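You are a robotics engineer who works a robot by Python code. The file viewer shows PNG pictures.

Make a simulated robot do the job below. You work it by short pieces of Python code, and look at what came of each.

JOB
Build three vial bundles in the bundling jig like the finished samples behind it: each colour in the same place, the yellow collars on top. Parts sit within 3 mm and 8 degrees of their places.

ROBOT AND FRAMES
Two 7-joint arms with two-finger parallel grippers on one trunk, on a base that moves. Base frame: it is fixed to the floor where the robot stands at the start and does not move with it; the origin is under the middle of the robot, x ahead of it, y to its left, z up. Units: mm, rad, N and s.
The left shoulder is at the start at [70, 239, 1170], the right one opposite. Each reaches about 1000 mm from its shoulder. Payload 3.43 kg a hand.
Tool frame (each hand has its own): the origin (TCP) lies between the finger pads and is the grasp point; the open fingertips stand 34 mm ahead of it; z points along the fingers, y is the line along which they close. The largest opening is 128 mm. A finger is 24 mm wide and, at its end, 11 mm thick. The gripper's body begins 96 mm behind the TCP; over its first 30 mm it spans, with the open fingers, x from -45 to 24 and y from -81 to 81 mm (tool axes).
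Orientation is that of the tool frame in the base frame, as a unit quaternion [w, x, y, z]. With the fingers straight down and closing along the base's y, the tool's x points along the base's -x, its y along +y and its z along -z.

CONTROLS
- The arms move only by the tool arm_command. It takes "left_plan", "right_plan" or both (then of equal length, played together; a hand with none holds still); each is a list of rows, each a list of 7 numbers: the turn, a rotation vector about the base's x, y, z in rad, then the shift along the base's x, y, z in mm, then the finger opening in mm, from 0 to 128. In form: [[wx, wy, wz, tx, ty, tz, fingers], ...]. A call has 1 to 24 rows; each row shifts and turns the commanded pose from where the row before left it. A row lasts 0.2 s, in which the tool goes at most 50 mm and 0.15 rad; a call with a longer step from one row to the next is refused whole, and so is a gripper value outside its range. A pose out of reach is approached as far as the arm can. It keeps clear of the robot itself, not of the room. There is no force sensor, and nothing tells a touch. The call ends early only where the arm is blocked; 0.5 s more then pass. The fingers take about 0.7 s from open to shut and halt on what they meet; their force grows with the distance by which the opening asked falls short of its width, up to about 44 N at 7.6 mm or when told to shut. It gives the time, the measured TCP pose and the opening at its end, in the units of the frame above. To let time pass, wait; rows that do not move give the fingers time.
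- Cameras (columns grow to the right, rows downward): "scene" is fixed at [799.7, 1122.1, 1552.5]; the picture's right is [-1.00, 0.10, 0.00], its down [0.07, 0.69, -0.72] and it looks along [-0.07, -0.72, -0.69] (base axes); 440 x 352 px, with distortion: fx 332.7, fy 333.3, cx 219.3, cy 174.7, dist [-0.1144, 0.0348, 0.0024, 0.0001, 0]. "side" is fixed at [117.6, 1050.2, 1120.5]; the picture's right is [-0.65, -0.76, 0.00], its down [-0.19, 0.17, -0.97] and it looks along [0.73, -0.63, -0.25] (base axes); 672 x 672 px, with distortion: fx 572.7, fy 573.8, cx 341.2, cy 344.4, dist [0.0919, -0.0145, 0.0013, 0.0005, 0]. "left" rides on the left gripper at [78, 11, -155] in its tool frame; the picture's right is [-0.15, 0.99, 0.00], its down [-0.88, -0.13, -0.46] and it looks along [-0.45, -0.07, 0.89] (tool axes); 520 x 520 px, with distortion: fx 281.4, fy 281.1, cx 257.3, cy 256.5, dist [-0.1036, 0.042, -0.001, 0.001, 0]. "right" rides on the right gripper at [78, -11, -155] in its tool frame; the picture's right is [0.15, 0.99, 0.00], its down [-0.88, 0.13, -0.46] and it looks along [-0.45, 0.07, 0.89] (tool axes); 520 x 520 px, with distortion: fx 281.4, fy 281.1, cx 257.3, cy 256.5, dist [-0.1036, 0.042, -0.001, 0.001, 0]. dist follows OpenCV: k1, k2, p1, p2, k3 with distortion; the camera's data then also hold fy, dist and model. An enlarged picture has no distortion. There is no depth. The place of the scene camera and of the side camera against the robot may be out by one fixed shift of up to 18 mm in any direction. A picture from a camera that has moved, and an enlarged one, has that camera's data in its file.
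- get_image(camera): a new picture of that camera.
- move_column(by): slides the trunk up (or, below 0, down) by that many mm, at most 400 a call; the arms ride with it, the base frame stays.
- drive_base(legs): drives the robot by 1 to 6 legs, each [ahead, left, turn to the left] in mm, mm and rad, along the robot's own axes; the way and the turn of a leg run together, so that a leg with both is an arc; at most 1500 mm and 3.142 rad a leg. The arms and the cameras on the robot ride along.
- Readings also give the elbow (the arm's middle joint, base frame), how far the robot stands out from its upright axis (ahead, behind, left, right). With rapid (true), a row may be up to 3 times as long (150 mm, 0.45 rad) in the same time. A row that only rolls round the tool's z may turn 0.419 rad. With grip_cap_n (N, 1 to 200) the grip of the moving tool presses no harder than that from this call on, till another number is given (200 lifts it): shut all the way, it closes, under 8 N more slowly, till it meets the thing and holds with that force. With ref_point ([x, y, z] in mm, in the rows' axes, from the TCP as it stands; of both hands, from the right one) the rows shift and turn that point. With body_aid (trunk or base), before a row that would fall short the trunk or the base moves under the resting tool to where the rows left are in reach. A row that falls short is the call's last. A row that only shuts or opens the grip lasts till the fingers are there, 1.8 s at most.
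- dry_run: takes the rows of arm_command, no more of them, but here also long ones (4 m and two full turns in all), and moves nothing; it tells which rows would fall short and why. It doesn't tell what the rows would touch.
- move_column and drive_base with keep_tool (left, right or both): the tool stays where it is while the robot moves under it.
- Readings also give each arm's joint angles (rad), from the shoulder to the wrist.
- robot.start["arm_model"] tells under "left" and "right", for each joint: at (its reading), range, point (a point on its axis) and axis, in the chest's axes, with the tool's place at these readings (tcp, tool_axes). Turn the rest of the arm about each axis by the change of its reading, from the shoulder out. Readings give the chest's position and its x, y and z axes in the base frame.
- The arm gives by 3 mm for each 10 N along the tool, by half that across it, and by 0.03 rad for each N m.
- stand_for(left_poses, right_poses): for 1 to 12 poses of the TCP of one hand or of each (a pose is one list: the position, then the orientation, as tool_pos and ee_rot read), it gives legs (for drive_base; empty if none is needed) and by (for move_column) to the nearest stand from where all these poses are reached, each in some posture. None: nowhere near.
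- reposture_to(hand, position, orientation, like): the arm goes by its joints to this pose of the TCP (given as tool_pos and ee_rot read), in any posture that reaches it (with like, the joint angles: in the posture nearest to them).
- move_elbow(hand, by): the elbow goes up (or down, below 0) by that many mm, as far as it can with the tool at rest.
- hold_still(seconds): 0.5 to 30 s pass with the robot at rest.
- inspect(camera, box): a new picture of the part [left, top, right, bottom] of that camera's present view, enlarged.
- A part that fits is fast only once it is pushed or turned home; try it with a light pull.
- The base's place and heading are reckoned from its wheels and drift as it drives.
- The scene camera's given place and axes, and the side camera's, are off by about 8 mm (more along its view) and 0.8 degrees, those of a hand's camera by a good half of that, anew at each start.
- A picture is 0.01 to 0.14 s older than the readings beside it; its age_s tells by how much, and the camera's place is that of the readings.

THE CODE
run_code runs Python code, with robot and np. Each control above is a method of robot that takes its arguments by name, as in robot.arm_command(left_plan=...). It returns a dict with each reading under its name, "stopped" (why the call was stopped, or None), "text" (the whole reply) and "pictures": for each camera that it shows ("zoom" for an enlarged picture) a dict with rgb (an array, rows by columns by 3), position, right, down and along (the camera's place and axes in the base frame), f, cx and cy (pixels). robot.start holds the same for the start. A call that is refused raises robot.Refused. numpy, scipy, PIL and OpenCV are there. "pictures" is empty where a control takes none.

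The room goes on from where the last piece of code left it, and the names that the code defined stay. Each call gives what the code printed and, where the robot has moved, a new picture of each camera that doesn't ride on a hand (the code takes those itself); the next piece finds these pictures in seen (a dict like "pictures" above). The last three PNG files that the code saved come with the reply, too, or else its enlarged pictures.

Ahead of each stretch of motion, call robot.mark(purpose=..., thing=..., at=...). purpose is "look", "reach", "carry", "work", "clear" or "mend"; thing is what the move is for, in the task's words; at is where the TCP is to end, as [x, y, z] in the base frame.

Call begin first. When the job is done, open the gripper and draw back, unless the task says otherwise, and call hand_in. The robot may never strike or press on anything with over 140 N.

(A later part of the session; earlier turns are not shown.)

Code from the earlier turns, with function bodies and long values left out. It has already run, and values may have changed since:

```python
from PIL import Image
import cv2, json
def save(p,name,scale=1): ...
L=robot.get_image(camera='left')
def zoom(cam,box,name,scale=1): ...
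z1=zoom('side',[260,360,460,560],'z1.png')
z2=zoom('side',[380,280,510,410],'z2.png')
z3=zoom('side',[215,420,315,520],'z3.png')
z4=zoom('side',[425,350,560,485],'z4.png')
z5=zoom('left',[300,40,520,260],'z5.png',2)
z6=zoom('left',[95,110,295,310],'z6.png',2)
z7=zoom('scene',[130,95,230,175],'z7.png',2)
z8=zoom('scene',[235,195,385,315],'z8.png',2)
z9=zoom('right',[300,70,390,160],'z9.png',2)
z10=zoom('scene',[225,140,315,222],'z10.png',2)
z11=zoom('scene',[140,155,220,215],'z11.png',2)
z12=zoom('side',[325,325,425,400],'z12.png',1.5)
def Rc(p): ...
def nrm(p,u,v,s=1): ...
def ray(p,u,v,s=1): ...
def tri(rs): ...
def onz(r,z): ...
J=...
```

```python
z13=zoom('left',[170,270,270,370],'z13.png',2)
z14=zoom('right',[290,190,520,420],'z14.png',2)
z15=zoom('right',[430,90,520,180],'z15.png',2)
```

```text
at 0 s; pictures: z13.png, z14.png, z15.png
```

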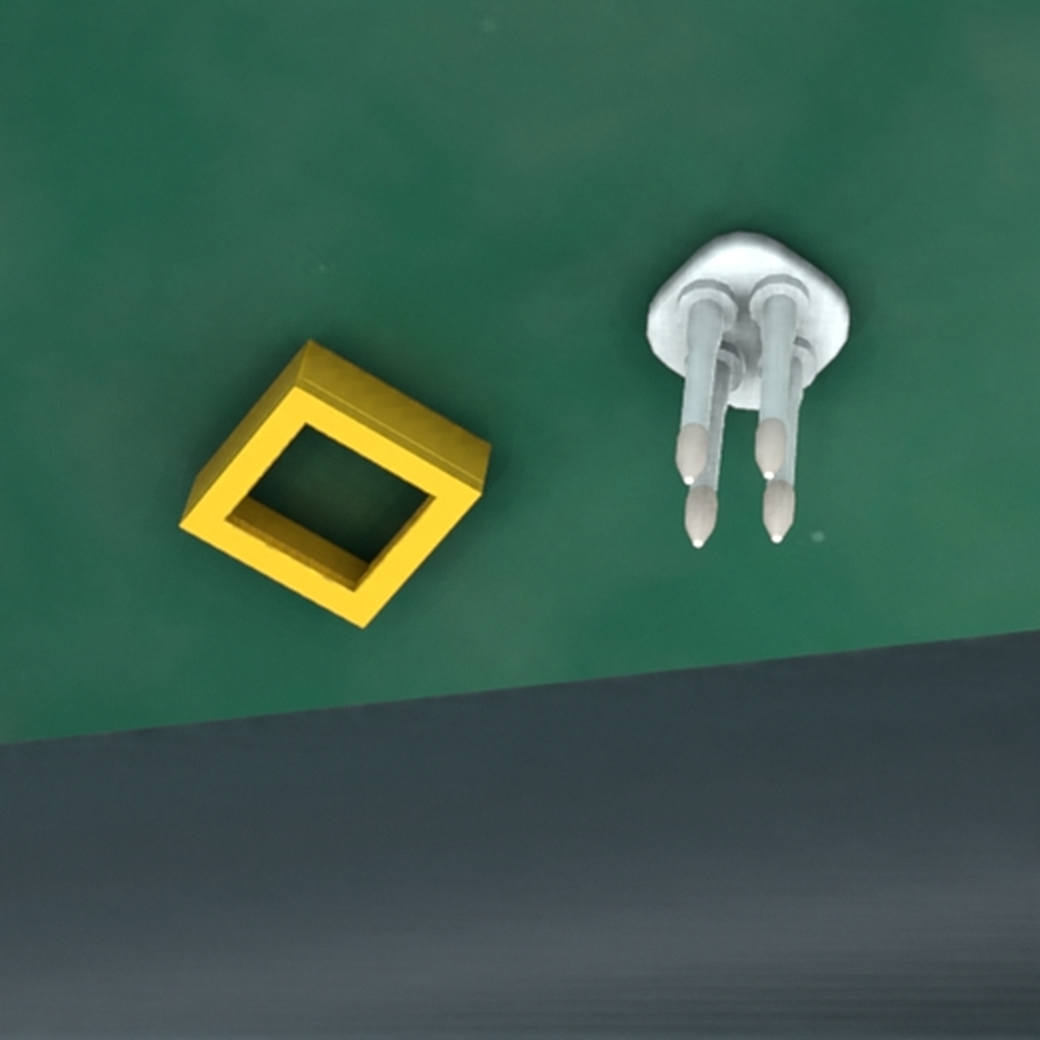

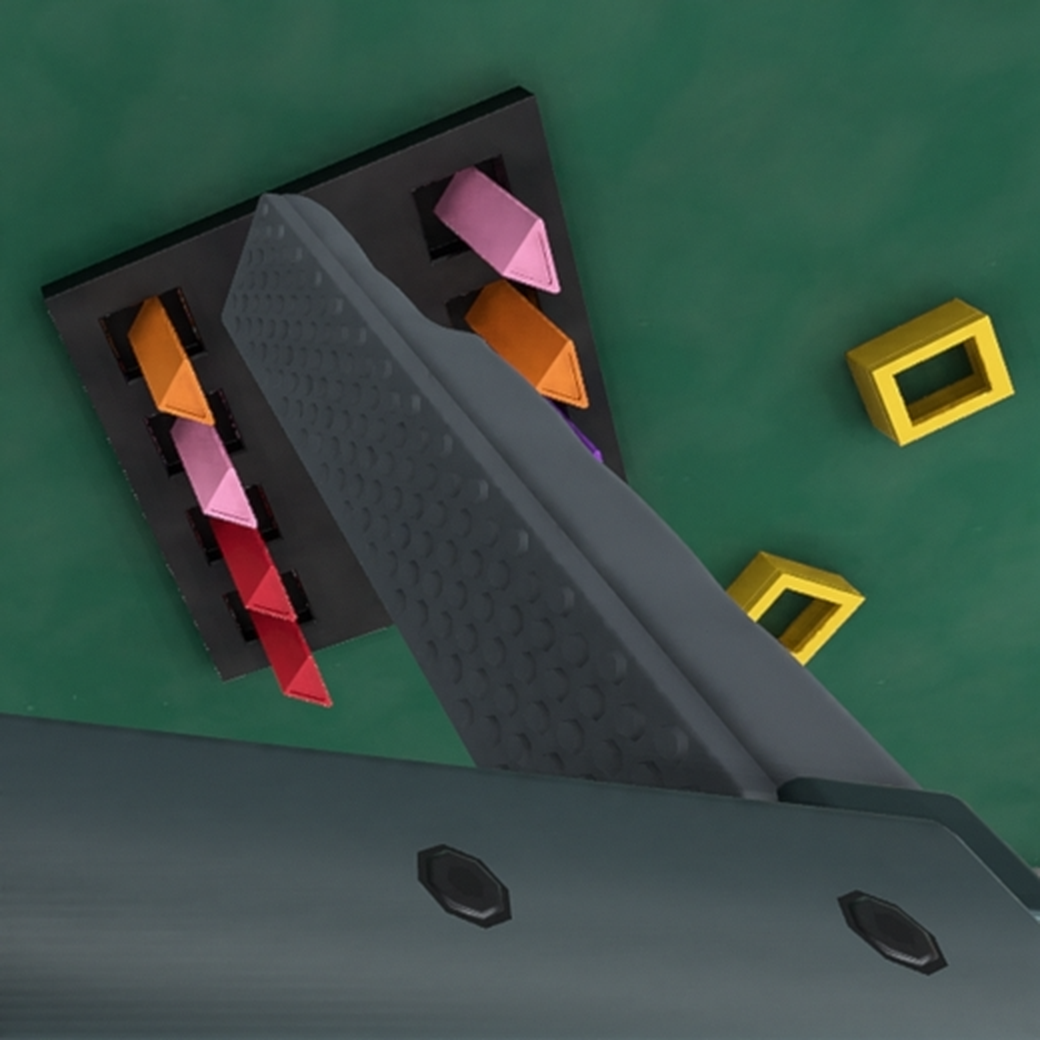

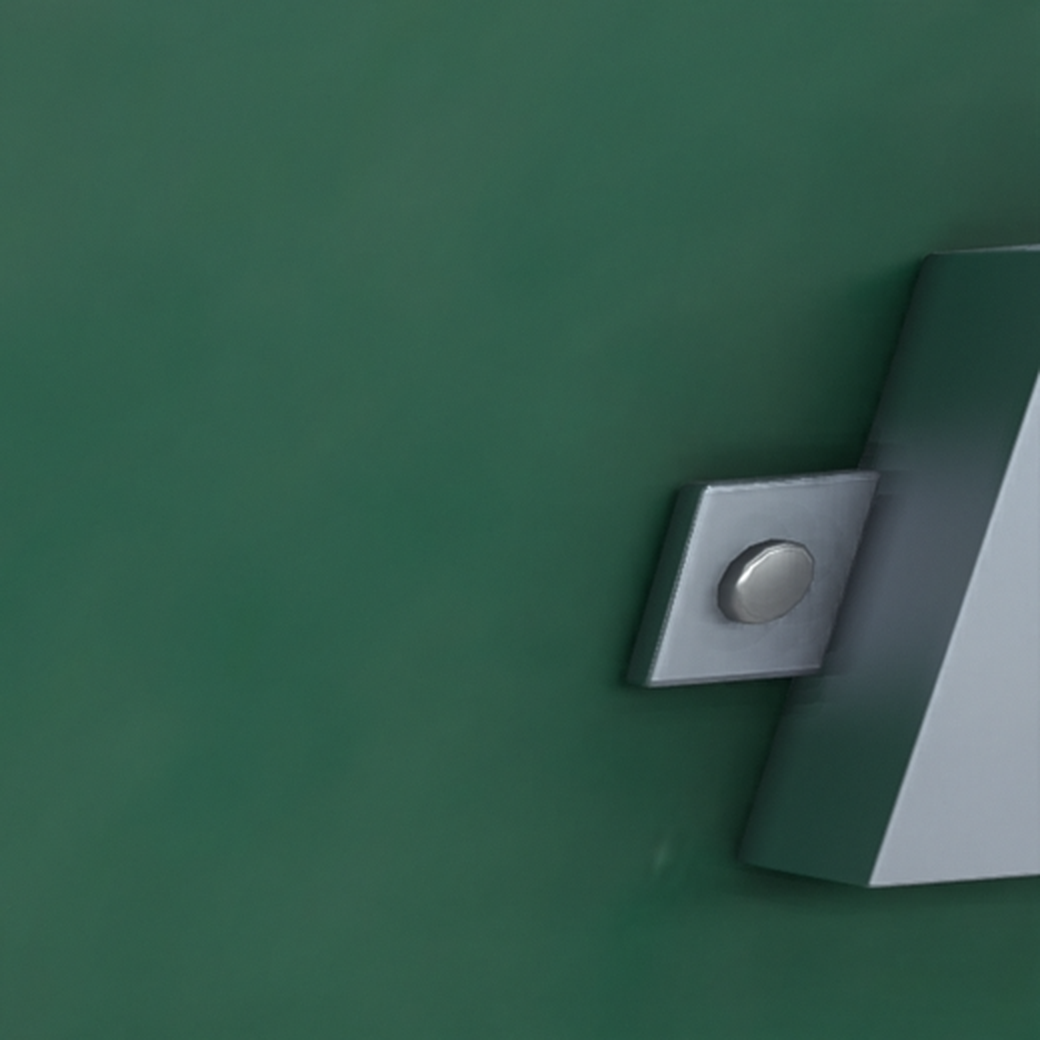

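```python
lib=r'''
import numpy as np, cv2
from scipy.spatial.transform import Rotation as Rot
from scipy.optimize import least_squares
P={}; PRI={}
def par(n,v,s=None):
    P[n]=float(v)
    if s is not None: PRI[n]=(float(v),s)
def cam_pose(p,Q=None):
    Q=P if Q is None else Q
    c=p['cam']; R0=Rc(p)
    R=R0@Rot.from_rotvec([Q[c+'_r%d'%i] for i in range(3)]).as_matrix()
    o=np.array(p['position'],float)+R0@np.array([Q[c+'_t%d'%i] for i in range(3)])
    k=p.get('pose')
    if k is not None and (k+'_t0') in Q:
        dR=Rot.from_rotvec([Q[k+'_r%d'%i] for i in range(3)]).as_matrix()
        o=p['tcp']+dR@(o-p['tcp'])+np.array([Q[k+'_t%d'%i] for i in range(3)]); R=dR@R
    e=p.get('epoch')
    if e is not None and (e+'_x') in Q:
        Rz=rz(Q[e+'_a']); c0=np.array([600,300,0.])
        o=c0+Rz@(o-c0)+np.array([Q[e+'_x'],Q[e+'_y'],0]); R=Rz@R
    return o,R
def proj(p,X,Q=None,oR=None):
    Q=P if Q is None else Q
    o,R=cam_pose(p,Q) if oR is None else oR
    Y=(np.atleast_2d(X)-o)@R
    x=Y[:,0]/Y[:,2]; y=Y[:,1]/Y[:,2]
    fs=1+Q.get(p['cam']+'_f',0); x=x*fs; y=y*fs
    if p.get('dist') is not None and np.any(p['dist']):
        k1,k2,p1,p2,k3=p['dist']; r2=x*x+y*y; g=1+k1*r2+k2*r2*r2+k3*r2**3
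        x,y=x*g+2*p1*x*y+p2*(r2+2*x*x), y*g+p1*(r2+2*y*y)+2*p2*x*y
    return np.stack([p['f']*x+p['cx'],p.get('fy',p['f'])*y+p['cy']],1)
def cray(p,u,v,s=1):
    o,R=cam_pose(p); n=nrm(p,u,v,s); n[:2]/=1+P.get(p['cam']+'_f',0); d=R@n; return o,d/np.linalg.norm(d)
def rz(a):
    c,s=np.cos(a),np.sin(a); return np.array([[c,-s,0],[s,c,0],[0,0,1.]])
def loc(Q,n,u,v,z):
    a=Q[n+'_a']; c,s=np.cos(a),np.sin(a)
    return np.array([Q[n+'_x']+c*u-s*v,Q[n+'_y']+s*u+c*v,Q['zt']+z])
SQ=[(1,1),(-1,1),(-1,-1),(1,-1)]
def pts(Q,kind,n):
    if kind=='jigtop': return [loc(Q,'jig',a*Q['jL']/2,b*Q['jW']/2,Q['jH']) for a,b in SQ]
    if kind=='jigbot': return [loc(Q,'jig',a*Q['jL']/2,b*Q['jW']/2,0) for a,b in SQ]
    if kind=='pocket': return [loc(Q,'jig',k*Q['jP']+a*Q['jS']/2,b*Q['jS']/2,Q['jH']) for k in (1,0,-1) for a,b in SQ]
    if kind=='floor': return [loc(Q,'jig',k*Q['jP']+a*Q['jS2']/2,b*Q['jS2']/2,Q['jF']) for k in (1,0,-1) for a,b in SQ]
    if kind=='traytop': return [loc(Q,'tray',a*Q['tL']/2,b*Q['tW']/2,Q['tH']) for a,b in SQ]
    if kind=='traybot': return [loc(Q,'tray',a*Q['tL']/2,b*Q['tW']/2,0) for a,b in SQ]
    z0=Q.get(n+'_z',0)
    if kind=='ctop': return [loc(Q,n,a*Q['cW']/2,b*Q['cW']/2,z0+Q['cH']) for a,b in SQ]
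    if kind=='cbot': return [loc(Q,n,a*Q['cW']/2,b*Q['cW']/2,z0) for a,b in SQ]
    if kind=='cin': return [loc(Q,n,a*Q['cI']/2,b*Q['cI']/2,z0+Q['cH']) for a,b in SQ]
    if kind=='pin': return [loc(Q,n,a*Q['pR'],b*Q['pR'],z0+Q['pH']) for a,b in [(1,0),(0,1),(-1,0),(0,-1)]]
    if kind=='vtop': return [loc(Q,n,0,Q['vL']/2,Q['vT']),loc(Q,n,-Q['vD'],0,Q['vT']),loc(Q,n,0,-Q['vL']/2,Q['vT'])]
OBS=[]
def add(p,s,kind,n,uvs,sig=1.0,idx=None):
    for j,(u,v) in enumerate(uvs):
        uv=np.array([(u+.5)/s-.5,(v+.5)/s-.5])
        if idx is None:
            d=np.linalg.norm(proj(p,np.array(pts(P,kind,n)))-uv,axis=1); i=int(np.argmin(d))
        else: i=idx[j]
        OBS.append((p,kind,n,i,uv,sig))
def resid(Q,obs):
    cache={};r=[]
    for p,kind,n,i,uv,sig in obs:
        if id(p) not in cache: cache[id(p)]=cam_pose(p,Q)
        r.append((proj(p,pts(Q,kind,n)[i],Q,cache[id(p)])[0]-uv)/sig)
    return np.concatenate(r) if r else np.zeros(0)
def solve(free=None,obs=None,extra=None,loss='soft_l1'):
    obs=OBS if obs is None else obs
    free=list(P) if free is None else free
    def f(x):
        Q=dict(P);Q.update(zip(free,x))
        r=[resid(Q,obs),np.array([(Q[n]-PRI[n][0])/PRI[n][1] for n in free if n in PRI])]
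        if extra: r.append(extra(Q))
        return np.concatenate(r)
    x0=np.array([P[n] for n in free])
    s=least_squares(f,x0,x_scale='jac',loss=loss,f_scale=2.0,max_nfev=40)
    P.update(zip(free,map(float,s.x)))
    C=np.linalg.pinv(s.jac.T@s.jac); sd=dict(zip(free,np.sqrt(np.abs(np.diag(C)))))
    return s,sd
'''
exec(lib)
for z,c in [(z1,'side'),(z2,'side'),(z3,'side'),(z4,'side'),(z12,'side'),(z5,'left'),(z6,'left'),(z13,'left'),(z7,'scene'),(z8,'scene'),(z10,'scene'),(z11,'scene'),(z9,'right'),(z14,'right'),(z15,'right')]: z['cam']=c
for c,st,sr in [('scene',12,0.012),('side',12,0.012),('left',3,0.006),('right',3,0.006)]:
    for i in range(3): par(c+'_r%d'%i,0,sr); par(c+'_t%d'%i,0,st)
    par(c+'_f',0,0.003)
par('zt',793,50)
for n,v in dict(jL=264,jW=70,jH=21,jP=88,jS=36,jS2=33,jF=6,tL=212,tW=165,tH=14,cW=42,cH=16,cI=27,pR=9.6,pH=60,vL=28,vD=14,vT=62).items(): par(n,v,20)
def obj(n,x,y,a): par(n+'_x',x,200);par(n+'_y',y,200);par(n+'_a',np.radians(a),2)
obj('jig',576,356,103); obj('tray',858,131,35)
add(z4,1,'jigtop','jig',[(46,378),(296,445),(621,167),(411,125)]); add(z4,1,'jigbot','jig',[(291,521)])
add(z6,2,'jigtop','jig',[(45,553),(838,231),(920,462),(171,744)])
add(z10,2,'jigtop','jig',[(168,104),(328,70),(627,520),(444,569)]); add(z10,2,'jigbot','jig',[(619,561),(440,607)],2)
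add(z15,2,'jigtop','jig',[(870,886)]); add(z15,2,'jigbot','jig',[(740,860),(924,257)],2)
add(z2,1,'traytop','tray',[(57,364),(626,406),(623,288)]); add(z2,1,'traybot','tray',[(57,390),(624,435)])
add(z7,2,'traytop','tray',[(319,594),(733,383),(83,382)]); add(z7,2,'traybot','tray',[(320,613),(732,402)])
add(z14,2,'traytop','tray',[(535,96),(45,298),(220,682)]); add(z14,2,'traybot','tray',[(519,86)])
s,sd=solve(); print(np.abs(resid(P,OBS)).max())
add(z6,2,'pocket','jig',[(656,367),(778,319),(824,441),(709,484),(390,473),(504,429),(559,543),(452,585),(142,572),(248,532),(311,638),(212,676)])
add(z4,1,'pocket','jig',[(152,362),(203,320),(329,353),(283,397),(283,268),(327,232),(444,260),(403,295),(396,186),(432,156),(544,180),(507,209)])
add(z10,2,'pocket','jig',[(412,435),(508,408),(554,482),(457,507),(316,277),(406,254),(447,319),(356,340),(230,136),(316,115),(353,172),(265,193)])
def initsq(n,p,s,uvs,z,off=45):
    X=np.array([onz(cray(p,u,v,s),z) for u,v in uvs]); c=X.mean(0); d=X[0]-c
    obj(n,c[0],c[1],np.degrees(np.arctan2(d[1],d[0]))-off)
s,sd=solve()
zt=P['zt']
initsq('cA',z11,2,[(585,310),(683,237),(581,178),(485,250)],zt+16)
initsq('cB',z11,2,[(123,226),(262,233),(232,330),(91,323)],zt+16)
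initsq('cC',z8,2,[(108,336),(192,372),(156,441),(70,405)],zt+16)
initsq('bA',z13,2,[(688,480),(768,475),(777,539),(698,543)],zt+60,0)
initsq('bB',z9,2,[(616,338),(719,417),(632,545),(529,469)],zt+60,0)
initsq('bC',z5,2,[(730,753),(743,788),(700,813),(686,778)],zt+60,0)
for n,uvs in [('s1',[(186,541),(359,461),(409,618),(251,695)]),('s2',[(551,352),(745,263),(774,440),(595,527)])]:
    initsq(n,z5,2,uvs,zt+110); par(n+'_z',95,50)
initsq('s3',z8,2,[(666,361),(739,444),(652,492),(578,404)],zt+110); par('s3_z',95,50)
print({k:round(v,2) for k,v in P.items()})
```

```text
0.9084081555958079
{'scene_r0': 0.0, 'scene_t0': 9.06, 'scene_r1': 0.0, 'scene_t1': -5.71, 'scene_r2': 0.01, 'scene_t2': 2.62, 'scene_f': -0.0, 'side_r0': -0.01, 'side_t0': -5.88, 'side_r1': 0.01, 'side_t1': -0.51, 'side_r2': -0.0, 'side_t2': -1.32, 'side_f': 0.0, 'left_r0': 0.0, 'left_t0': -0.01, 'left_r1': -0.0, 'left_t1': 1.01, 'left_r2': -0.0, 'left_t2': -2.07, 'left_f': -0.0, 'right_r0': 0.0, 'right_t0': -0.05, 'right_r1': -0.0, 'right_t1': -0.74, 'right_r2': -0.0, 'right_t2': 2.49, 'right_f': 0.0, 'zt': 790.67, 'jL': 265.99, 'jW': 70.44, 'jH': 20.9, 'jP': 88.71, 'jS': 37.19, 'jS2': 33.0, 'jF': 6.0, 'tL': 213.3, 'tW': 181.64, 'tH': 10.88, 'cW': 42.0, 'cH': 16.0, 'cI': 27.0, 'pR': 9.6, 'pH': 60.0, 'vL': 28.0, 'vD': 14.0, 'vT': 62.0, 'jig_x': 569.03, 'jig_y': 353.92, 'jig_a': 1.79, 'tray_x': 851.69, 'tray_y': 113.07, 'tray_a': 0.6, 'cA_x': 797.16, 'cA_y': 326.86, 'cA_a': 0.75, 'cB_x': 917.42, 'cB_y': 328.62, 'cB_a': -1.74, 'cC_x': 646.65, 'cC_y': 673.72, 'cC_a': -2.16, 'bA_x': 770.41, 'bA_y': 410.39, 'bA_a': -2.42, 'bB_x': 598.56, 'bB_y': -12.1, 'bB_a': -2.75, 'bC_x': 612.32, 'bC_y': 748.09, 'bC_a': 2.84, 's1_x': 523.56, 's1_y': 600.93, 's1_a': -2.81, 's1_z': 95.0, 's2_x': 494.21, 's2_y': 684.8, 's2_a':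 -2.82, 's2_z': 95.0, 's3_x': 462.6, 's3_y': 767.15, 's3_a': -2.84, 's3_z': 95.0}
at 0 s; pictures: none, as the robot has not moved
```

```python
add(z11,2,'ctop','cA',[(585,310),(683,237),(581,178),(485,250)]); add(z11,2,'cbot','cA',[(588,348)])
add(z11,2,'ctop','cB',[(123,226),(262,233),(232,330),(91,323)]); add(z11,2,'cbot','cB',[(97,359),(236,366)])
add(z12,1.5,'ctop','cA',[(610,580),(847,587),(840,515),(612,508)],1.5); add(z12,1.5,'cbot','cA',[(609,657),(844,664)],1.5)
add(z12,1.5,'ctop','cB',[(122,391),(303,362),(416,413),(233,445)],1.5); add(z12,1.5,'cbot','cB',[(122,463),(233,517)],1.5)
add(z13,2,'ctop','cA',[(295,386),(482,492),(363,629),(179,525)]); add(z13,2,'cbot','cA',[(309,339),(492,445)])
add(z13,2,'cin','cA',[(305,423),(437,498),(355,592),(224,519)])
add(z14,2,'ctop','cA',[(869,371),(989,314),(1015,393),(901,446)]); add(z14,2,'ctop','cB',[(775,568),(865,598)])
add(z8,2,'ctop','cC',[(108,336),(192,372),(156,441),(70,405)]); add(z5,2,'ctop','cC',[(382,791),(477,839)]); add(z3,1,'ctop','cC',[(397,169),(401,271)],2)
add(z13,2,'pin','bA',[(688,480),(768,475),(777,539),(698,543)])
add(z12,1.5,'pin','bA',[(482,451),(429,431),(491,417),(545,436)])
add(z11,2,'pin','bA',[(698,353),(648,353),(648,316),(698,315)])
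add(z9,2,'pin','bB',[(616,338),(719,417),(632,545),(529,469)])
add(z5,2,'pin','bC',[(730,753),(743,788),(700,813),(686,778)])
add(z3,1,'pin','bC',[(162,191),(207,156),(280,171),(237,206)])
add(z8,2,'pin','bC',[(252,476),(274,501),(227,492),(248,519)])
add(z5,2,'ctop','s1',[(186,541),(359,461),(409,618),(251,695)]); add(z5,2,'ctop','s2',[(551,352),(745,263),(774,440),(595,527)])
add(z8,2,'ctop','s1',[(398,57),(453,117),(374,155),(320,92)]); add(z8,2,'ctop','s2',[(521,198),(586,269),(504,310),(439,236)]); add(z8,2,'ctop','s3',[(666,361),(739,444),(652,492),(578,404)])
add(z1,1,'ctop','s3',[(109,312),(198,256),(335,291),(252,355)]); add(z1,1,'ctop','s2',[(283,196),(350,150),(474,177),(413,226)]); add(z1,1,'ctop','s1',[(415,101),(470,68),(581,88),(533,125)])
s,sd=solve(); r=resid(P,OBS).reshape(-1,2); print(r.std(),[(OBS[i][0]['cam'],OBS[i][1:4],r[i]) for i in np.where(np.abs(r).max(1)>2)[0]])
def show(keys):
    print({k:(round(np.degrees(P[k]),2) if k.endswith('_a') or '_r' in k else round(P[k],3 if k.endswith('_f') else 2)) for k in keys})
show(P)
print({k:round(v,2) for k,v in sd.items() if k in('zt','jig_x','jig_y','jL','pH')})
# vial tops
A=tri([cray(z2,505,262),cray(z7,612,301,2),cray(z14,541,217,2)]);B=tri([cray(z2,585,265),cray(z7,662,283,2),cray(z14,560,294,2)])
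A=tri([cray(z2,505,262),cray(z7,612,301,2),cray(z14,560,294,2)]);B=tri([cray(z2,585,265),cray(z7,662,283,2),cray(z14,541,217,2)]);C=tri([cray(z2,547,256),cray(z7,607,281,2),cray(z14,502,272,2)])
print(A,B,C)
```

```text
3.9025753514564485 [('side', ('pocket', 'jig', 3), array([-5.97,  0.64])), ('side', ('pocket', 'jig', 0), array([-6.99, -0.46])), ('side', ('pocket', 'jig', 7), array([-4.96, -1.02])), ('side', ('pocket', 'jig', 5), array([ 2.6 , -1.78])), ('side', ('pocket', 'jig', 4), array([-2.51,  0.61])), ('side', ('pocket', 'jig', 11), array([-5.88, -0.24])), ('right', ('ctop', 'cB', 3), array([3.32, 2.08])), ('side', ('pin', 'bC', 3), array([ 5.47, -3.78])), ('side', ('pin', 'bC', 3), array([-39.53,  31.22])), ('side', ('pin', 'bC', 0), array([-37.15,  30.73])), ('side', ('pin', 'bC', 0), array([ 5.85, -4.27])), ('left', ('ctop', 's1', 0), array([5.11, 1.54])), ('left', ('ctop', 's2', 0), array([3.18, 1.8 ])), ('scene', ('ctop', 's1', 3), array([-0.32,  2.02])), ('scene', ('ctop', 's1', 1), array([ 0.6 , -2.75])), ('scene', ('ctop', 's3', 3), array([-0.39,  2.24])), ('side', ('ctop', 's3', 2), array([-0.54,  2.64])), ('side', ('ctop', 's1', 1), array([-2.  , -1.07]))]
{'scene_r0': np.float64(0.23), 'scene_t0': 13.53, 'scene_r1': np.float64(0.0), 'scene_t1': -1.04, 'scene_r2': np.float64(0.43), 'scene_t2': 6.38, 'scene_f': -0.002, 'side_r0': np.float64(-0.73), 'side_t0': -5.99, 'side_r1': np.float64(0.71), 'side_t1': 2.53, 'side_r2': np.float64(-0.28), 'side_t2': -2.42, 'side_f': 0.004, 'left_r0': np.float64(0.29), 'left_t0': 0.2, 'left_r1': np.float64(0.02), 'left_t1': 2.68, 'left_r2': np.float64(-0.13), 'left_t2': -3.01, 'left_f': -0.001, 'right_r0': np.float64(0.06), 'right_t0': -0.15, 'right_r1': np.float64(-0.18), 'right_t1': -1.81, 'right_r2': np.float64(-0.19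), 'right_t2': 2.97, 'right_f': 0.001, 'zt': 788.99, 'jL': 266.74, 'jW': 70.48, 'jH': 20.84, 'jP': 89.0, 'jS': 37.24, 'jS2': 33.0, 'jF': 6.0, 'tL': 213.08, 'tW': 182.24, 'tH': 10.81, 'cW': 41.65, 'cH': 14.47, 'cI': 29.26, 'pR': 9.72, 'pH': 57.13, 'vL': 28.0, 'vD': 14.0, 'vT': 62.0, 'jig_x': 568.78, 'jig_y': 354.25, 'jig_a': np.float64(102.77), 'tray_x': 851.93, 'tray_y': 112.92, 'tray_a': np.float64(34.33), 'cA_x': 796.89, 'cA_y': 326.32, 'cA_a': np.float64(44.25), 'cB_x': 917.5, 'cB_y': 327.87, 'cB_a': np.float64(-100.33), 'cC_x': 645.37, 'cC_y': 673.76, 'cC_a': np.float64(-123.52), 'bA_x': 773.37, 'bA_y': 410.71, 'bA_a': np.float64(-138.63), 'bB_x': 598.16, 'bB_y': -11.47, 'bB_a': np.float64(-157.49), 'bC_x': 613.95, 'bC_y': 753.42, 'bC_a': np.float64(162.33), 's1_x': 523.06, 's1_y': 601.96, 's1_a': np.float64(-161.05), 's1_z': 99.94, 's2_x': 493.48, 's2_y': 685.78, 's2_a': np.float64(-160.84), 's2_z': 99.16, 's3_x': 463.89, 's3_y': 769.58, 's3_a': np.float64(-161.44), 's3_z': 99.2}
{'zt': np.float64(3.64), 'jL': np.float64(1.6), 'pH': np.float64(0.4), 'jig_x': np.float64(2.57), 'jig_y': np.float64(2.3)}
(array([764.49, 134.01, 847.69]), [2.2, 2.4, 0.7]) (array([741.05, 118.13, 846.37]), [0.7, 0.2, 0.7]) (array([762.52, 113.27, 845.4 ]), [0.5, 1.5, 1.2])
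at 0 s; pictures: none, as the robot has not moved
```

```python
OBS[:]=[o for o in OBS if not(o[2]=='bC' and o[0]['cam']=='side') and not (o[1]=='pocket' and o[0]['cam']=='side')]
s,sd=solve(['bC_x','bC_y','bC_a'],[o for o in OBS if o[2]=='bC'])
print(proj(z3,np.array(pts(P,'pin','bC'))),[ (o[0]['cam'],o[3]) for o in OBS if o[2]=='bC'])
print([tri([cray(z3,*a),cray(z5,*b,2)]) for a in [(162,191)] for b in [(730,753),(743,788),(700,813),(686,778)]])
def topdown(p,z,x0,x1,y0,y1,res=1.0):
    xs=np.arange(x1,x0,-res); ys=np.arange(y1,y0,-res)
    G=np.stack(np.meshgrid(xs,ys,indexing='ij'),-1); X=np.concatenate([G,np.full(G.shape[:2]+(1,),z)],-1)
    uv=proj(p,X.reshape(-1,3)).reshape(G.shape).astype(np.float32)
    return cv2.remap(np.asarray(p['rgb']).astype(np.uint8),uv[...,0],uv[...,1],cv2.INTER_CUBIC)
sc0=robot.start['pictures']['scene']; sc0['cam']='scene'
im=topdown(sc0,P['zt'],200,1200,-200,1000); 
for x in range(200,1200,100): cv2.line(im,(0,1200-x),(15,1200-x),(255,0,0)); cv2.putText(im,str(x),(18,1200-x),0,.4,(255,255,0))
for y in range(-200,1000,100): cv2.line(im,(1000-y,0),(1000-y,15),(255,0,0)); cv2.putText(im,str(y),(1000-y,28),0,.4,(255,255,0))
Image.fromarray(im).save('top.png')
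z16=zoom('side',[330,400,672,672],'z16.png')
```

```text
[[241.89 201.94]
 [285.17 167.24]
 [211.06 153.18]
 [166.65 187.32]] [('left', 0), ('left', 3), ('left', 2), ('left', 1), ('scene', 1), ('scene', 0), ('scene', 2), ('scene', 3)]
[(array([609.85, 762.9 , 844.37]), [5.6, 5.6]), (array([617.19, 763.35, 845.4 ]), [0.2, 0.2]), (array([627.28, 756.58, 838.95]), [1.2, 1.2]), (array([619.77, 755.97, 837.82]), [6.9, 6.9])]
at 0 s; pictures: top.png, z16.png
```

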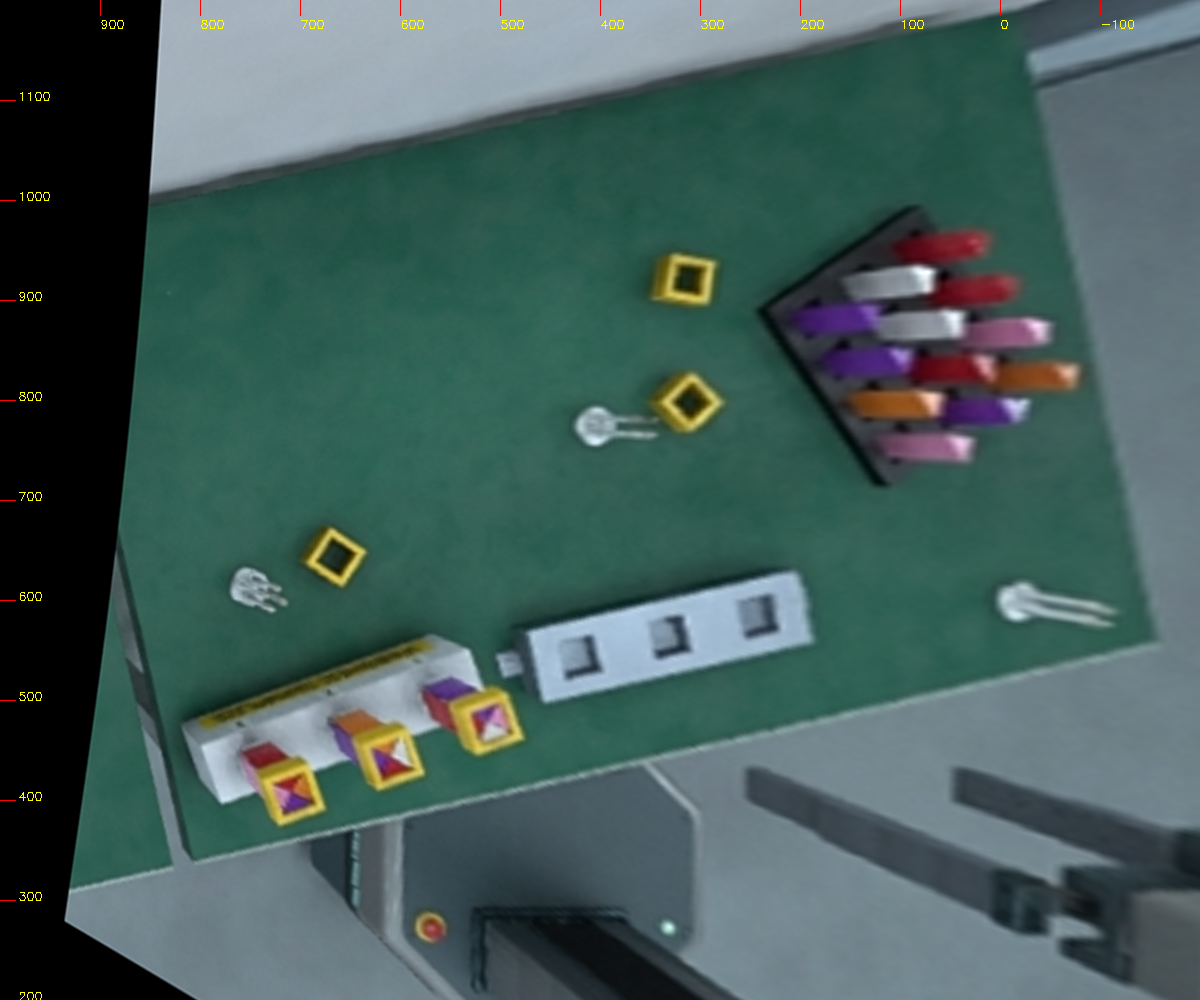

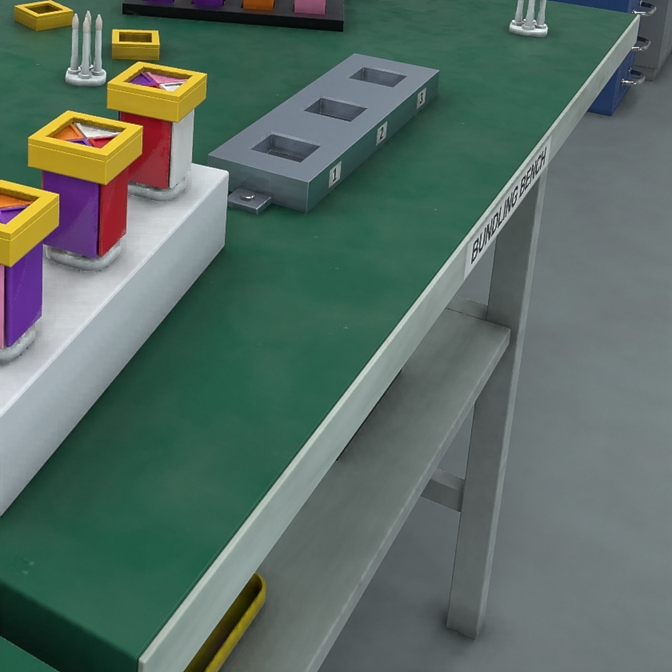

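```python
def zoom(cam,box,name=None,scale=1):
    r=robot.inspect(camera=cam,box=[int(round(b)) for b in box]); p=r['pictures']['zoom']; p['cam']=cam
    if name: save(p,name,scale)
    return p
z17=zoom('side',[272,425,384,537],'z17.png',2)
z18=zoom('left',[385,80,472,167],'z18.png',2)
z19=zoom('side',[315,390,427,502],'z19.png',2)
```

```text
at 0 s; pictures: z17.png, z18.png, z19.png
```

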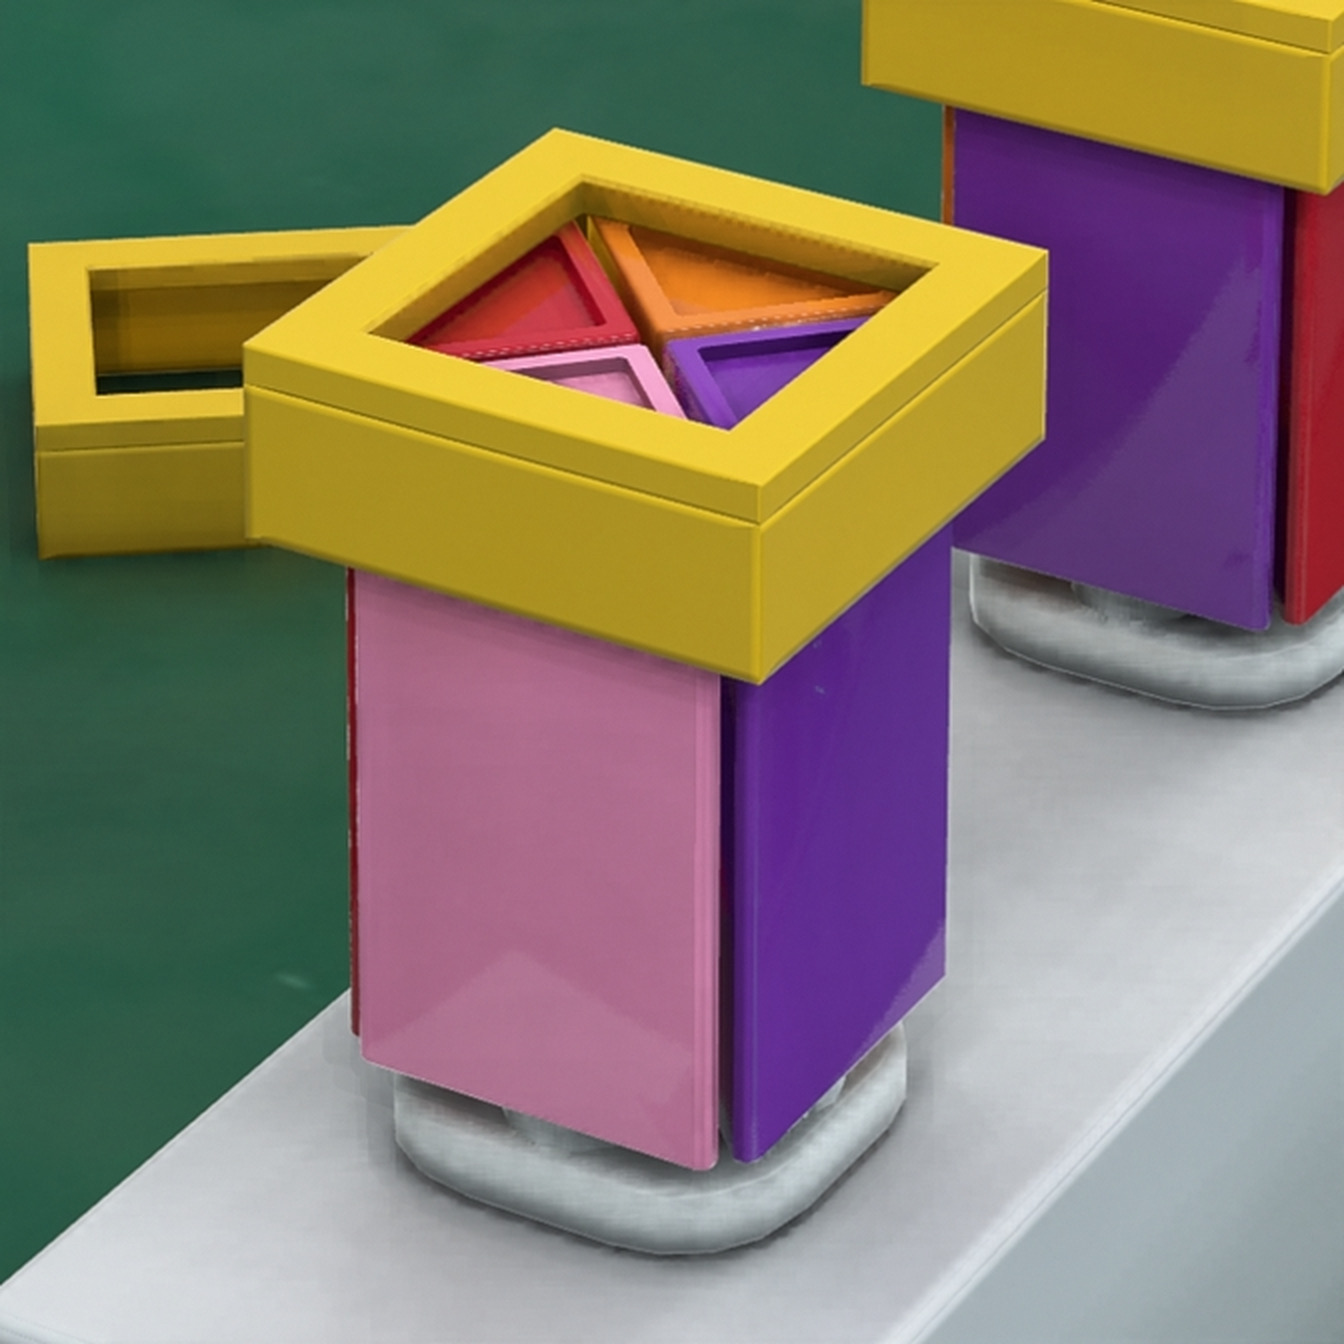

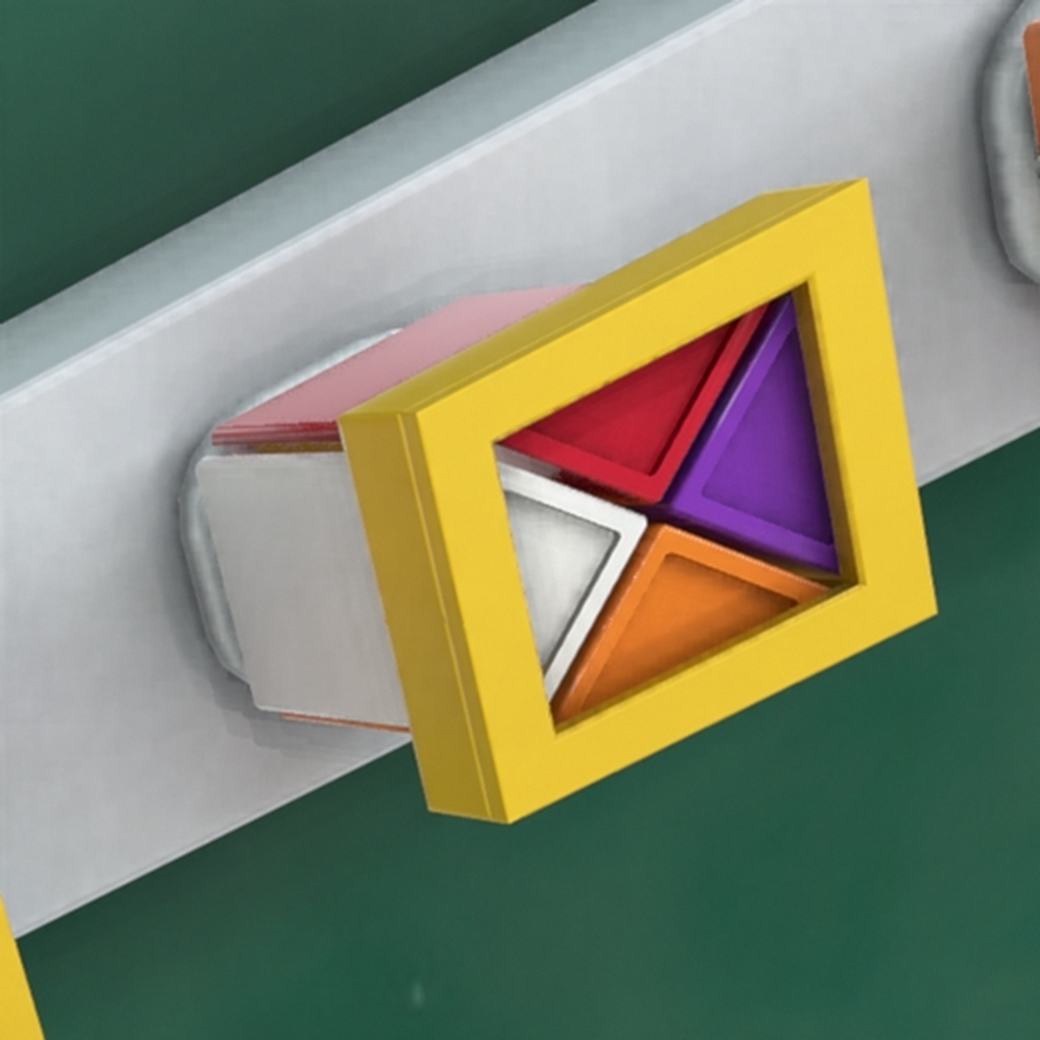

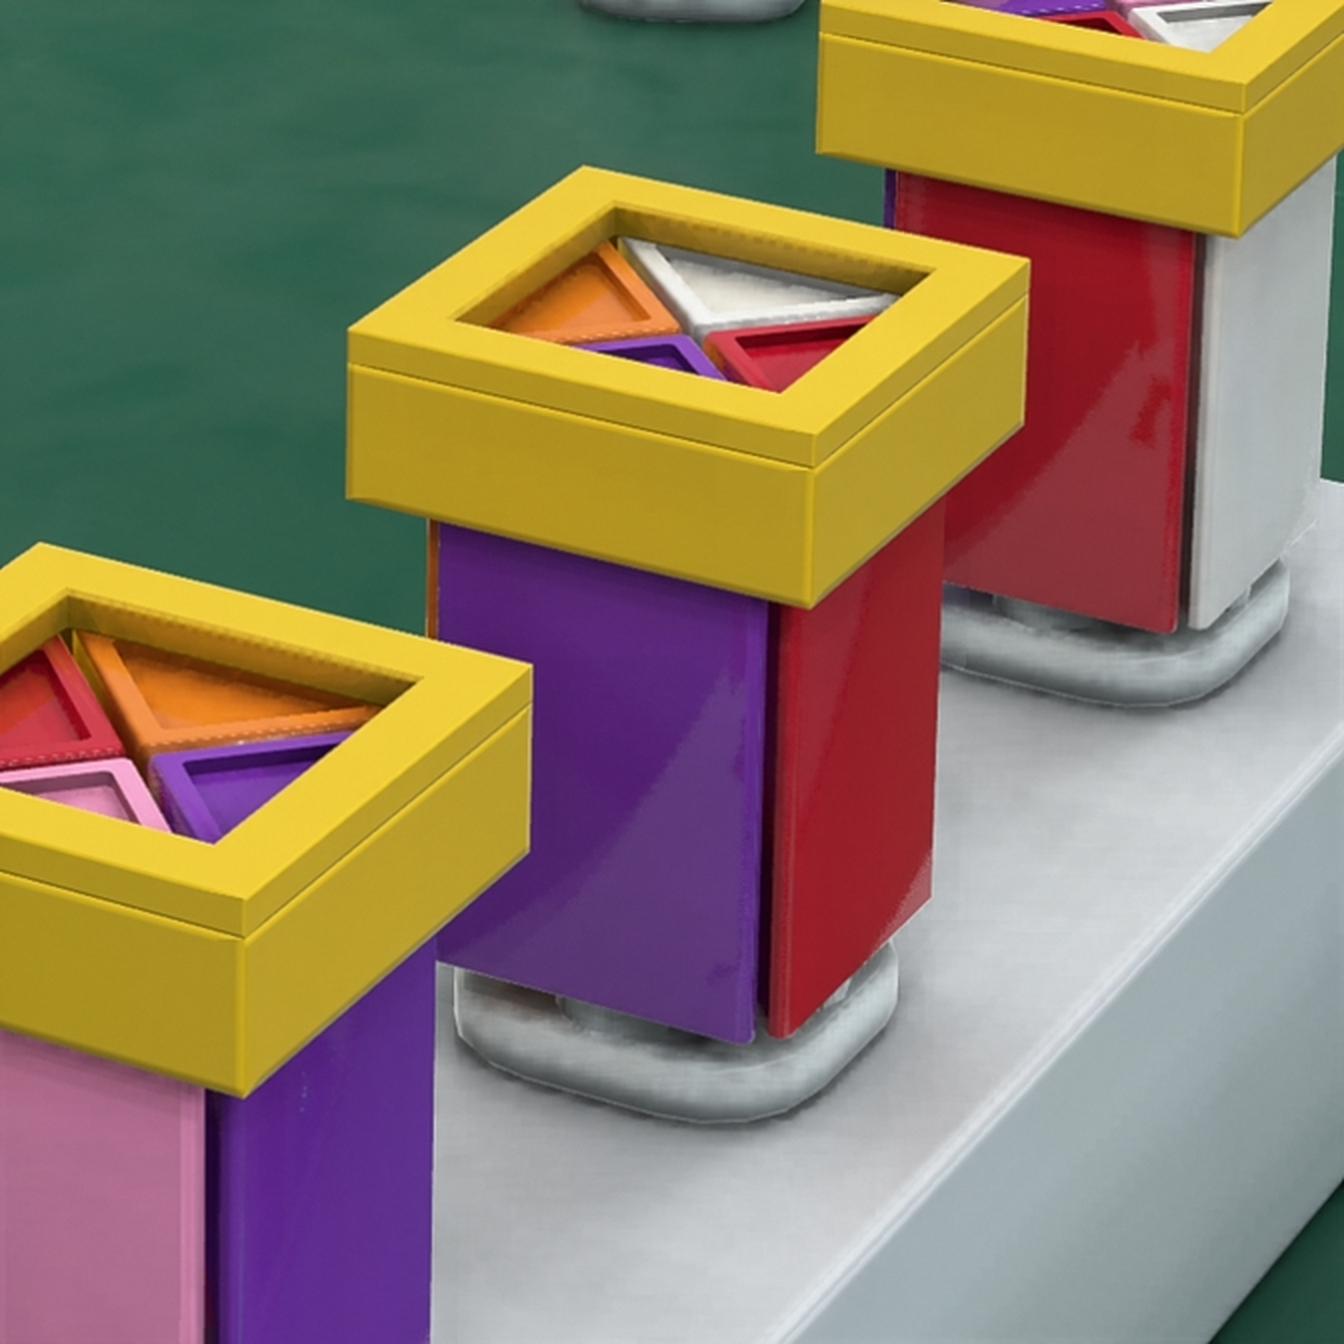

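```python
OBS[:]=[o for o in OBS if not(o[2] in('s1','s2','s3') and o[0] is z5) and not (o[2]=='cB' and o[0] is z14)]
add(z17,2,'ctop','s3',[(243,346),(556,127),(1049,251),(761,485)]);add(z17,2,'cin','s3',[(367,334),(583,175),(938,264),(730,431)]);add(z17,2,'cbot','s3',[(247,537),(760,685),(1046,438)])
add(z19,2,'ctop','s2',[(347,329),(584,165),(1031,259),(814,435)]);add(z19,2,'cin','s2',[(454,319),(613,201),(936,269),(781,393)]);add(z19,2,'cbot','s2',[(347,498),(810,609),(1025,422)])
add(z18,2,'ctop','s2',[(416,412),(867,178),(938,613),(510,824)]);add(z18,2,'cin','s2',[(494,441),(817,273),(865,586),(554,735)]);add(z18,2,'cbot','s2',[(340,417),(428,811),(762,194)])
add(z3,1,'pin','bC',[(237,206),(280,171),(207,156),(162,191)],idx=[0,1,2,3])
s,sd=solve(); r=resid(P,OBS).reshape(-1,2); print(r.std(),[(OBS[i][0]['cam'],OBS[i][1:4],r[i]) for i in np.where(np.abs(r).max(1)>2)[0]])
def show(keys):
    print({k:(round(float(np.degrees(P[k])),2) if k.endswith('_a') or '_r' in k else round(P[k],4 if k.endswith('_f') else 2)) for k in keys})
show(P)
def tolocal(n,X):
    a=P[n+'_a']; d=np.array(X)-[P[n+'_x'],P[n+'_y'],P['zt']]; return rz(-a)@d
def onplane(n,r,axis,val):
    o,d=r; ol=tolocal(n,o); dl=rz(-P[n+'_a'])@d; return ol+dl*(val-ol[axis])/dl[axis]
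ztop=P['s2_z']+P['cH']
print('lip',onplane('s3',cray(z17,761,523,2),0,P['cW']/2),onplane('s3',cray(z17,761,485,2),0,P['cW']/2))
for uv in [(645,520),(657,525),(657,501),(670,503)]: print('apex',onplane('s2',cray(z18,*uv,2),2,ztop-3))
for nm,a,b in [('red corner',(213,438),(931,895)),]: print(nm,tri([cray(z18,*a,2),cray(z19,*b,2)]),tolocal('s2',tri([cray(z18,*a,2),cray(z19,*b,2)])[0]))
for h in (15,15.5,16):
    print(h,[onplane('s3',cray(z17,*uv,2),1,-h) for uv in [(364,1056),(700,1170),(716,1166)]],[onplane('s3',cray(z17,*uv,2),0,h) for uv in [(755,1160),(945,975)]])
```

```text
0.6707918830388716 [('scene', ('ctop', 's1', 3), array([-0.53,  2.12])), ('scene', ('ctop', 's1', 1), array([ 0.82, -2.97])), ('side', ('ctop', 's3', 2), array([0.08, 4.  ])), ('side', ('cin', 's3', 2), array([-2.13, -1.27])), ('side', ('cin', 's2', 2), array([-2.68,  0.08])), ('left', ('cbot', 's2', 3), array([ 2.17, -1.47]))]
{'scene_r0': 0.17, 'scene_t0': 11.34, 'scene_r1': 0.1, 'scene_t1': -0.65, 'scene_r2': 0.43, 'scene_t2': 1.71, 'scene_f': 0.0, 'side_r0': -0.77, 'side_t0': -7.37, 'side_r1': 0.7, 'side_t1': 2.6, 'side_r2': -0.22, 'side_t2': -2.03, 'side_f': 0.0006, 'left_r0': 0.23, 'left_t0': -0.62, 'left_r1': 0.28, 'left_t1': 2.23, 'left_r2': -0.04, 'left_t2': -3.3, 'left_f': -0.0008, 'right_r0': 0.15, 'right_t0': 0.28, 'right_r1': -0.16, 'right_t1': -1.5, 'right_r2': -0.1, 'right_t2': 3.49, 'right_f': 0.0012, 'zt': 788.02, 'jL': 266.63, 'jW': 70.67, 'jH': 21.11, 'jP': 89.04, 'jS': 38.12, 'jS2': 33.0, 'jF': 6.0, 'tL': 213.58, 'tW': 182.4, 'tH': 10.72, 'cW': 41.57, 'cH': 14.73, 'cI': 29.65, 'pR': 9.74, 'pH': 57.29, 'vL': 28.0, 'vD': 14.0, 'vT': 62.0, 'jig_x': 569.13, 'jig_y': 355.66, 'jig_a': 102.7, 'tray_x': 852.31, 'tray_y': 113.79, 'tray_a': 34.24, 'cA_x': 797.49, 'cA_y': 327.59, 'cA_a':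 44.18, 'cB_x': 918.34, 'cB_y': 329.23, 'cB_a': -100.46, 'cC_x': 646.03, 'cC_y': 675.66, 'cC_a': -123.68, 'bA_x': 774.2, 'bA_y': 411.81, 'bA_a': -138.67, 'bB_x': 598.13, 'bB_y': -10.48, 'bB_a': -157.57, 'bC_x': 614.74, 'bC_y': 756.15, 'bC_a': 161.9, 's1_x': 523.39, 's1_y': 603.66, 's1_a': -161.53, 's1_z': 100.29, 's2_x': 493.72, 's2_y': 687.68, 's2_a': -160.52, 's2_z': 99.85, 's3_x': 463.89, 's3_y': 771.61, 's3_a': -160.61, 's3_z': 99.78}
lip [ 20.79 -20.76 111.75] [ 20.79 -20.78 114.56]
apex [  0.2    1.55 111.58]
apex [ -0.8    0.59 111.58]
apex [  1.36   0.19 111.58]
apex [  0.59  -0.91 111.58]
red corner (array([483.29, 668.64, 846.35]), [0.3, 0.3]) [16.18 14.47 58.33]
15 [array([-15.38, -15.  ,  57.15]), array([ 12.78, -15.  ,  56.83]), array([ 14.08, -15.  ,  57.57])] [array([ 15.  , -11.11,  56.19]), array([15.  , 17.04, 56.19])]
15.5 [array([-15.05, -15.5 ,  57.52]), array([ 13.07, -15.5 ,  57.2 ]), array([ 14.37, -15.5 ,  57.94])] [array([ 15.5 , -11.98,  56.83]), array([15.5 , 16.1 , 56.83])]
16 [array([-14.72, -16.  ,  57.89]), array([ 13.37, -16.  ,  57.57]), array([ 14.66, -16.  ,  58.31])] [array([ 16.  , -12.85,  57.47]), array([16.  , 15.16, 57.47])]
at 0 s; pictures: none, as the robot has not moved
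```

```python
def Rtool(psi):  # fingers down, yaw psi (deg)
    return rz(np.radians(psi))@np.diag([-1.,1,-1])
def quat(R):
    x,y,z,w=Rot.from_matrix(R).as_quat(); return [float(w),float(x),float(y),float(z)]
def Rq(q): return Rot.from_quat([q[1],q[2],q[3],q[0]]).as_matrix()
AM=robot.start['arm_model']
def fk(h,q):
    m=AM[h]; R=np.eye(3); t=np.zeros(3); out=[]
    for i in range(7):
        a=np.array(m['axis'][i]);a=a/np.linalg.norm(a); p=np.array(m['point'][i]); out.append(R@p+t)
        Ri=Rot.from_rotvec(a*(q[i]-m['at'][i])).as_matrix(); t=R@(p-Ri@p)+t; R=R@Ri
    return R@np.array(m['tcp'])+t, R@np.array(m['tool_axes']).T, out
def ik(h,pos,psi,q0,chest):
    rg=np.array(AM[h]['range'])
    def f(q):
        p,R,_=fk(h,q); return np.r_[p+chest-pos,200*Rot.from_matrix(R@Rtool(psi).T).as_rotvec(),0.5*(q-q0)]
    s=least_squares(f,np.clip(q0,rg[:,0]+.01,rg[:,1]-.01),bounds=(rg[:,0],rg[:,1])); return s.x,np.linalg.norm(s.fun[:6])
def nest(k): return loc(P,'jig',(2-k)*P['jP'],0,0)
print([nest(k) for k in (1,2,3)])
far=loc(P,'tray',74,-55,0); print(far,loc(P,'tray',-74,-55,0))
T=[([far[0],far[1],870],34),([far[0],far[1],940],34),([918,329,826],-10),([615,756,860],27),([598,-10,860],-22),([646,676,826],-34)]
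for k in (1,3):
    for ps in (12.7,102.7,-77.3,-167.3): T.append(([*nest(k)[:2],900],ps))
for ch in ([180,-75,1169],):
    for pos,ps in T:
        q0=np.array(AM['left']['at']); q0[6]=np.radians(ps+35)
        q,e=ik('left',np.array(pos),ps,q0,np.array(ch)); print(np.round(pos),ps,q,round(e,1),fk('left',q)[2][3]+ch)
r=robot.stand_for(left_poses=[[*map(float,p),*quat(Rtool(ps))] for p,ps in T[:12]]); print(r['text'])
l0=L['pictures']['left']; l0['cam']='left'
for uv in [(130,178),(270,150),(345,30),(0,85)]:
    print(uv,[onz(cray(l0,*uv,2),z) for z in (200,300)])
```

```text
[array([549.56, 442.52, 788.02]), array([569.13, 355.66, 788.02]), array([588.7 , 268.8 , 788.02])]
[944.44 109.97 788.02] [822.09  26.69 788.02]
[944. 110. 870.] 34 [ 1.35  0.34 -1.27  1.    1.27 -1.65  1.2 ] 0.0 [ 651.12  277.47 1089.82]
[944. 110. 940.] 34 [ 1.44  0.35 -1.24  1.02  1.32 -1.74  1.22] 0.0 [ 656.09  279.66 1126.87]
[918 329 826] -10 [ 1.26  0.66 -1.23  1.01  1.29 -1.57  0.14] 0.0 [ 588.12  402.27 1072.79]
[615 756 860] 27 [ 1.09  1.44 -1.22  1.01  1.58 -1.44  0.03] 0.0 [ 327.73  583.34 1140.4 ]
[598 -10 860] -22 [ 1.07  0.42 -1.24  2.24  1.27 -1.92  1.31] 0.0 [605.2  310.53 988.46]
[646 676 826] -34 [ 1.04  1.43 -1.25  1.25  1.57 -1.36 -0.78] 0.0 [ 329.09  582.54 1133.6 ]
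[550. 443. 900.] 12.7 [ 1.21  1.64 -1.34  2.19  1.52 -1.45  0.78] 0.0 [ 249.23  592.37 1176.95]
[550. 443. 900.] 102.7 [ 1.21  1.64 -1.34  2.2   1.52 -1.45  2.35] 0.0 [ 249.14  592.37 1176.98]
[550. 443. 900.] -77.3 [ 1.21  1.64 -1.34  2.2   1.52 -1.45 -0.79] 0.0 [ 249.29  592.37 1176.93]
[550. 443. 900.] -167.3 [ 1.21  1.64 -1.34  2.2   1.52 -1.45 -2.36] 0.0 [ 249.2   592.37 1176.96]
[589. 269. 900.] 12.7 [ 1.12  1.22 -1.15  2.36  1.46 -1.67  1.33] 0.0 [ 409.91  554.2  1105.4 ]
[589. 269. 900.] 102.7 [ 1.12  1.22 -1.15  2.36  1.46 -1.67  2.9 ] 0.0 [ 409.86  554.22 1105.42]
[589. 269. 900.] -77.3 [ 1.12  1.22 -1.15  2.36  1.46 -1.67 -0.24] 0.0 [ 410.01  554.15 1105.35]
[589. 269. 900.] -167.3 [ 1.12  1.22 -1.15  2.36  1.46 -1.67 -1.81] 0.0 [ 409.96  554.17 1105.37]
legs: [[300.0, 75.0, 0.0]]
by: 200.0
(130, 178) [array([ 273.28, -125.71,  200.  ]), array([291.69, -66.34, 300.  ])]
(270, 150) [array([274.66, 118.64, 200.  ]), array([292.94, 154.29, 300.  ])]
(345, 30) [array([142.95, 278.88, 200.  ]), array([174.02, 298.97, 300.  ])]
(0, 85) [array([ 131.17, -266.8 ,  200.  ]), array([ 163.38, -193.72,  300.  ])]
at 0 s; pictures: scene, side
```

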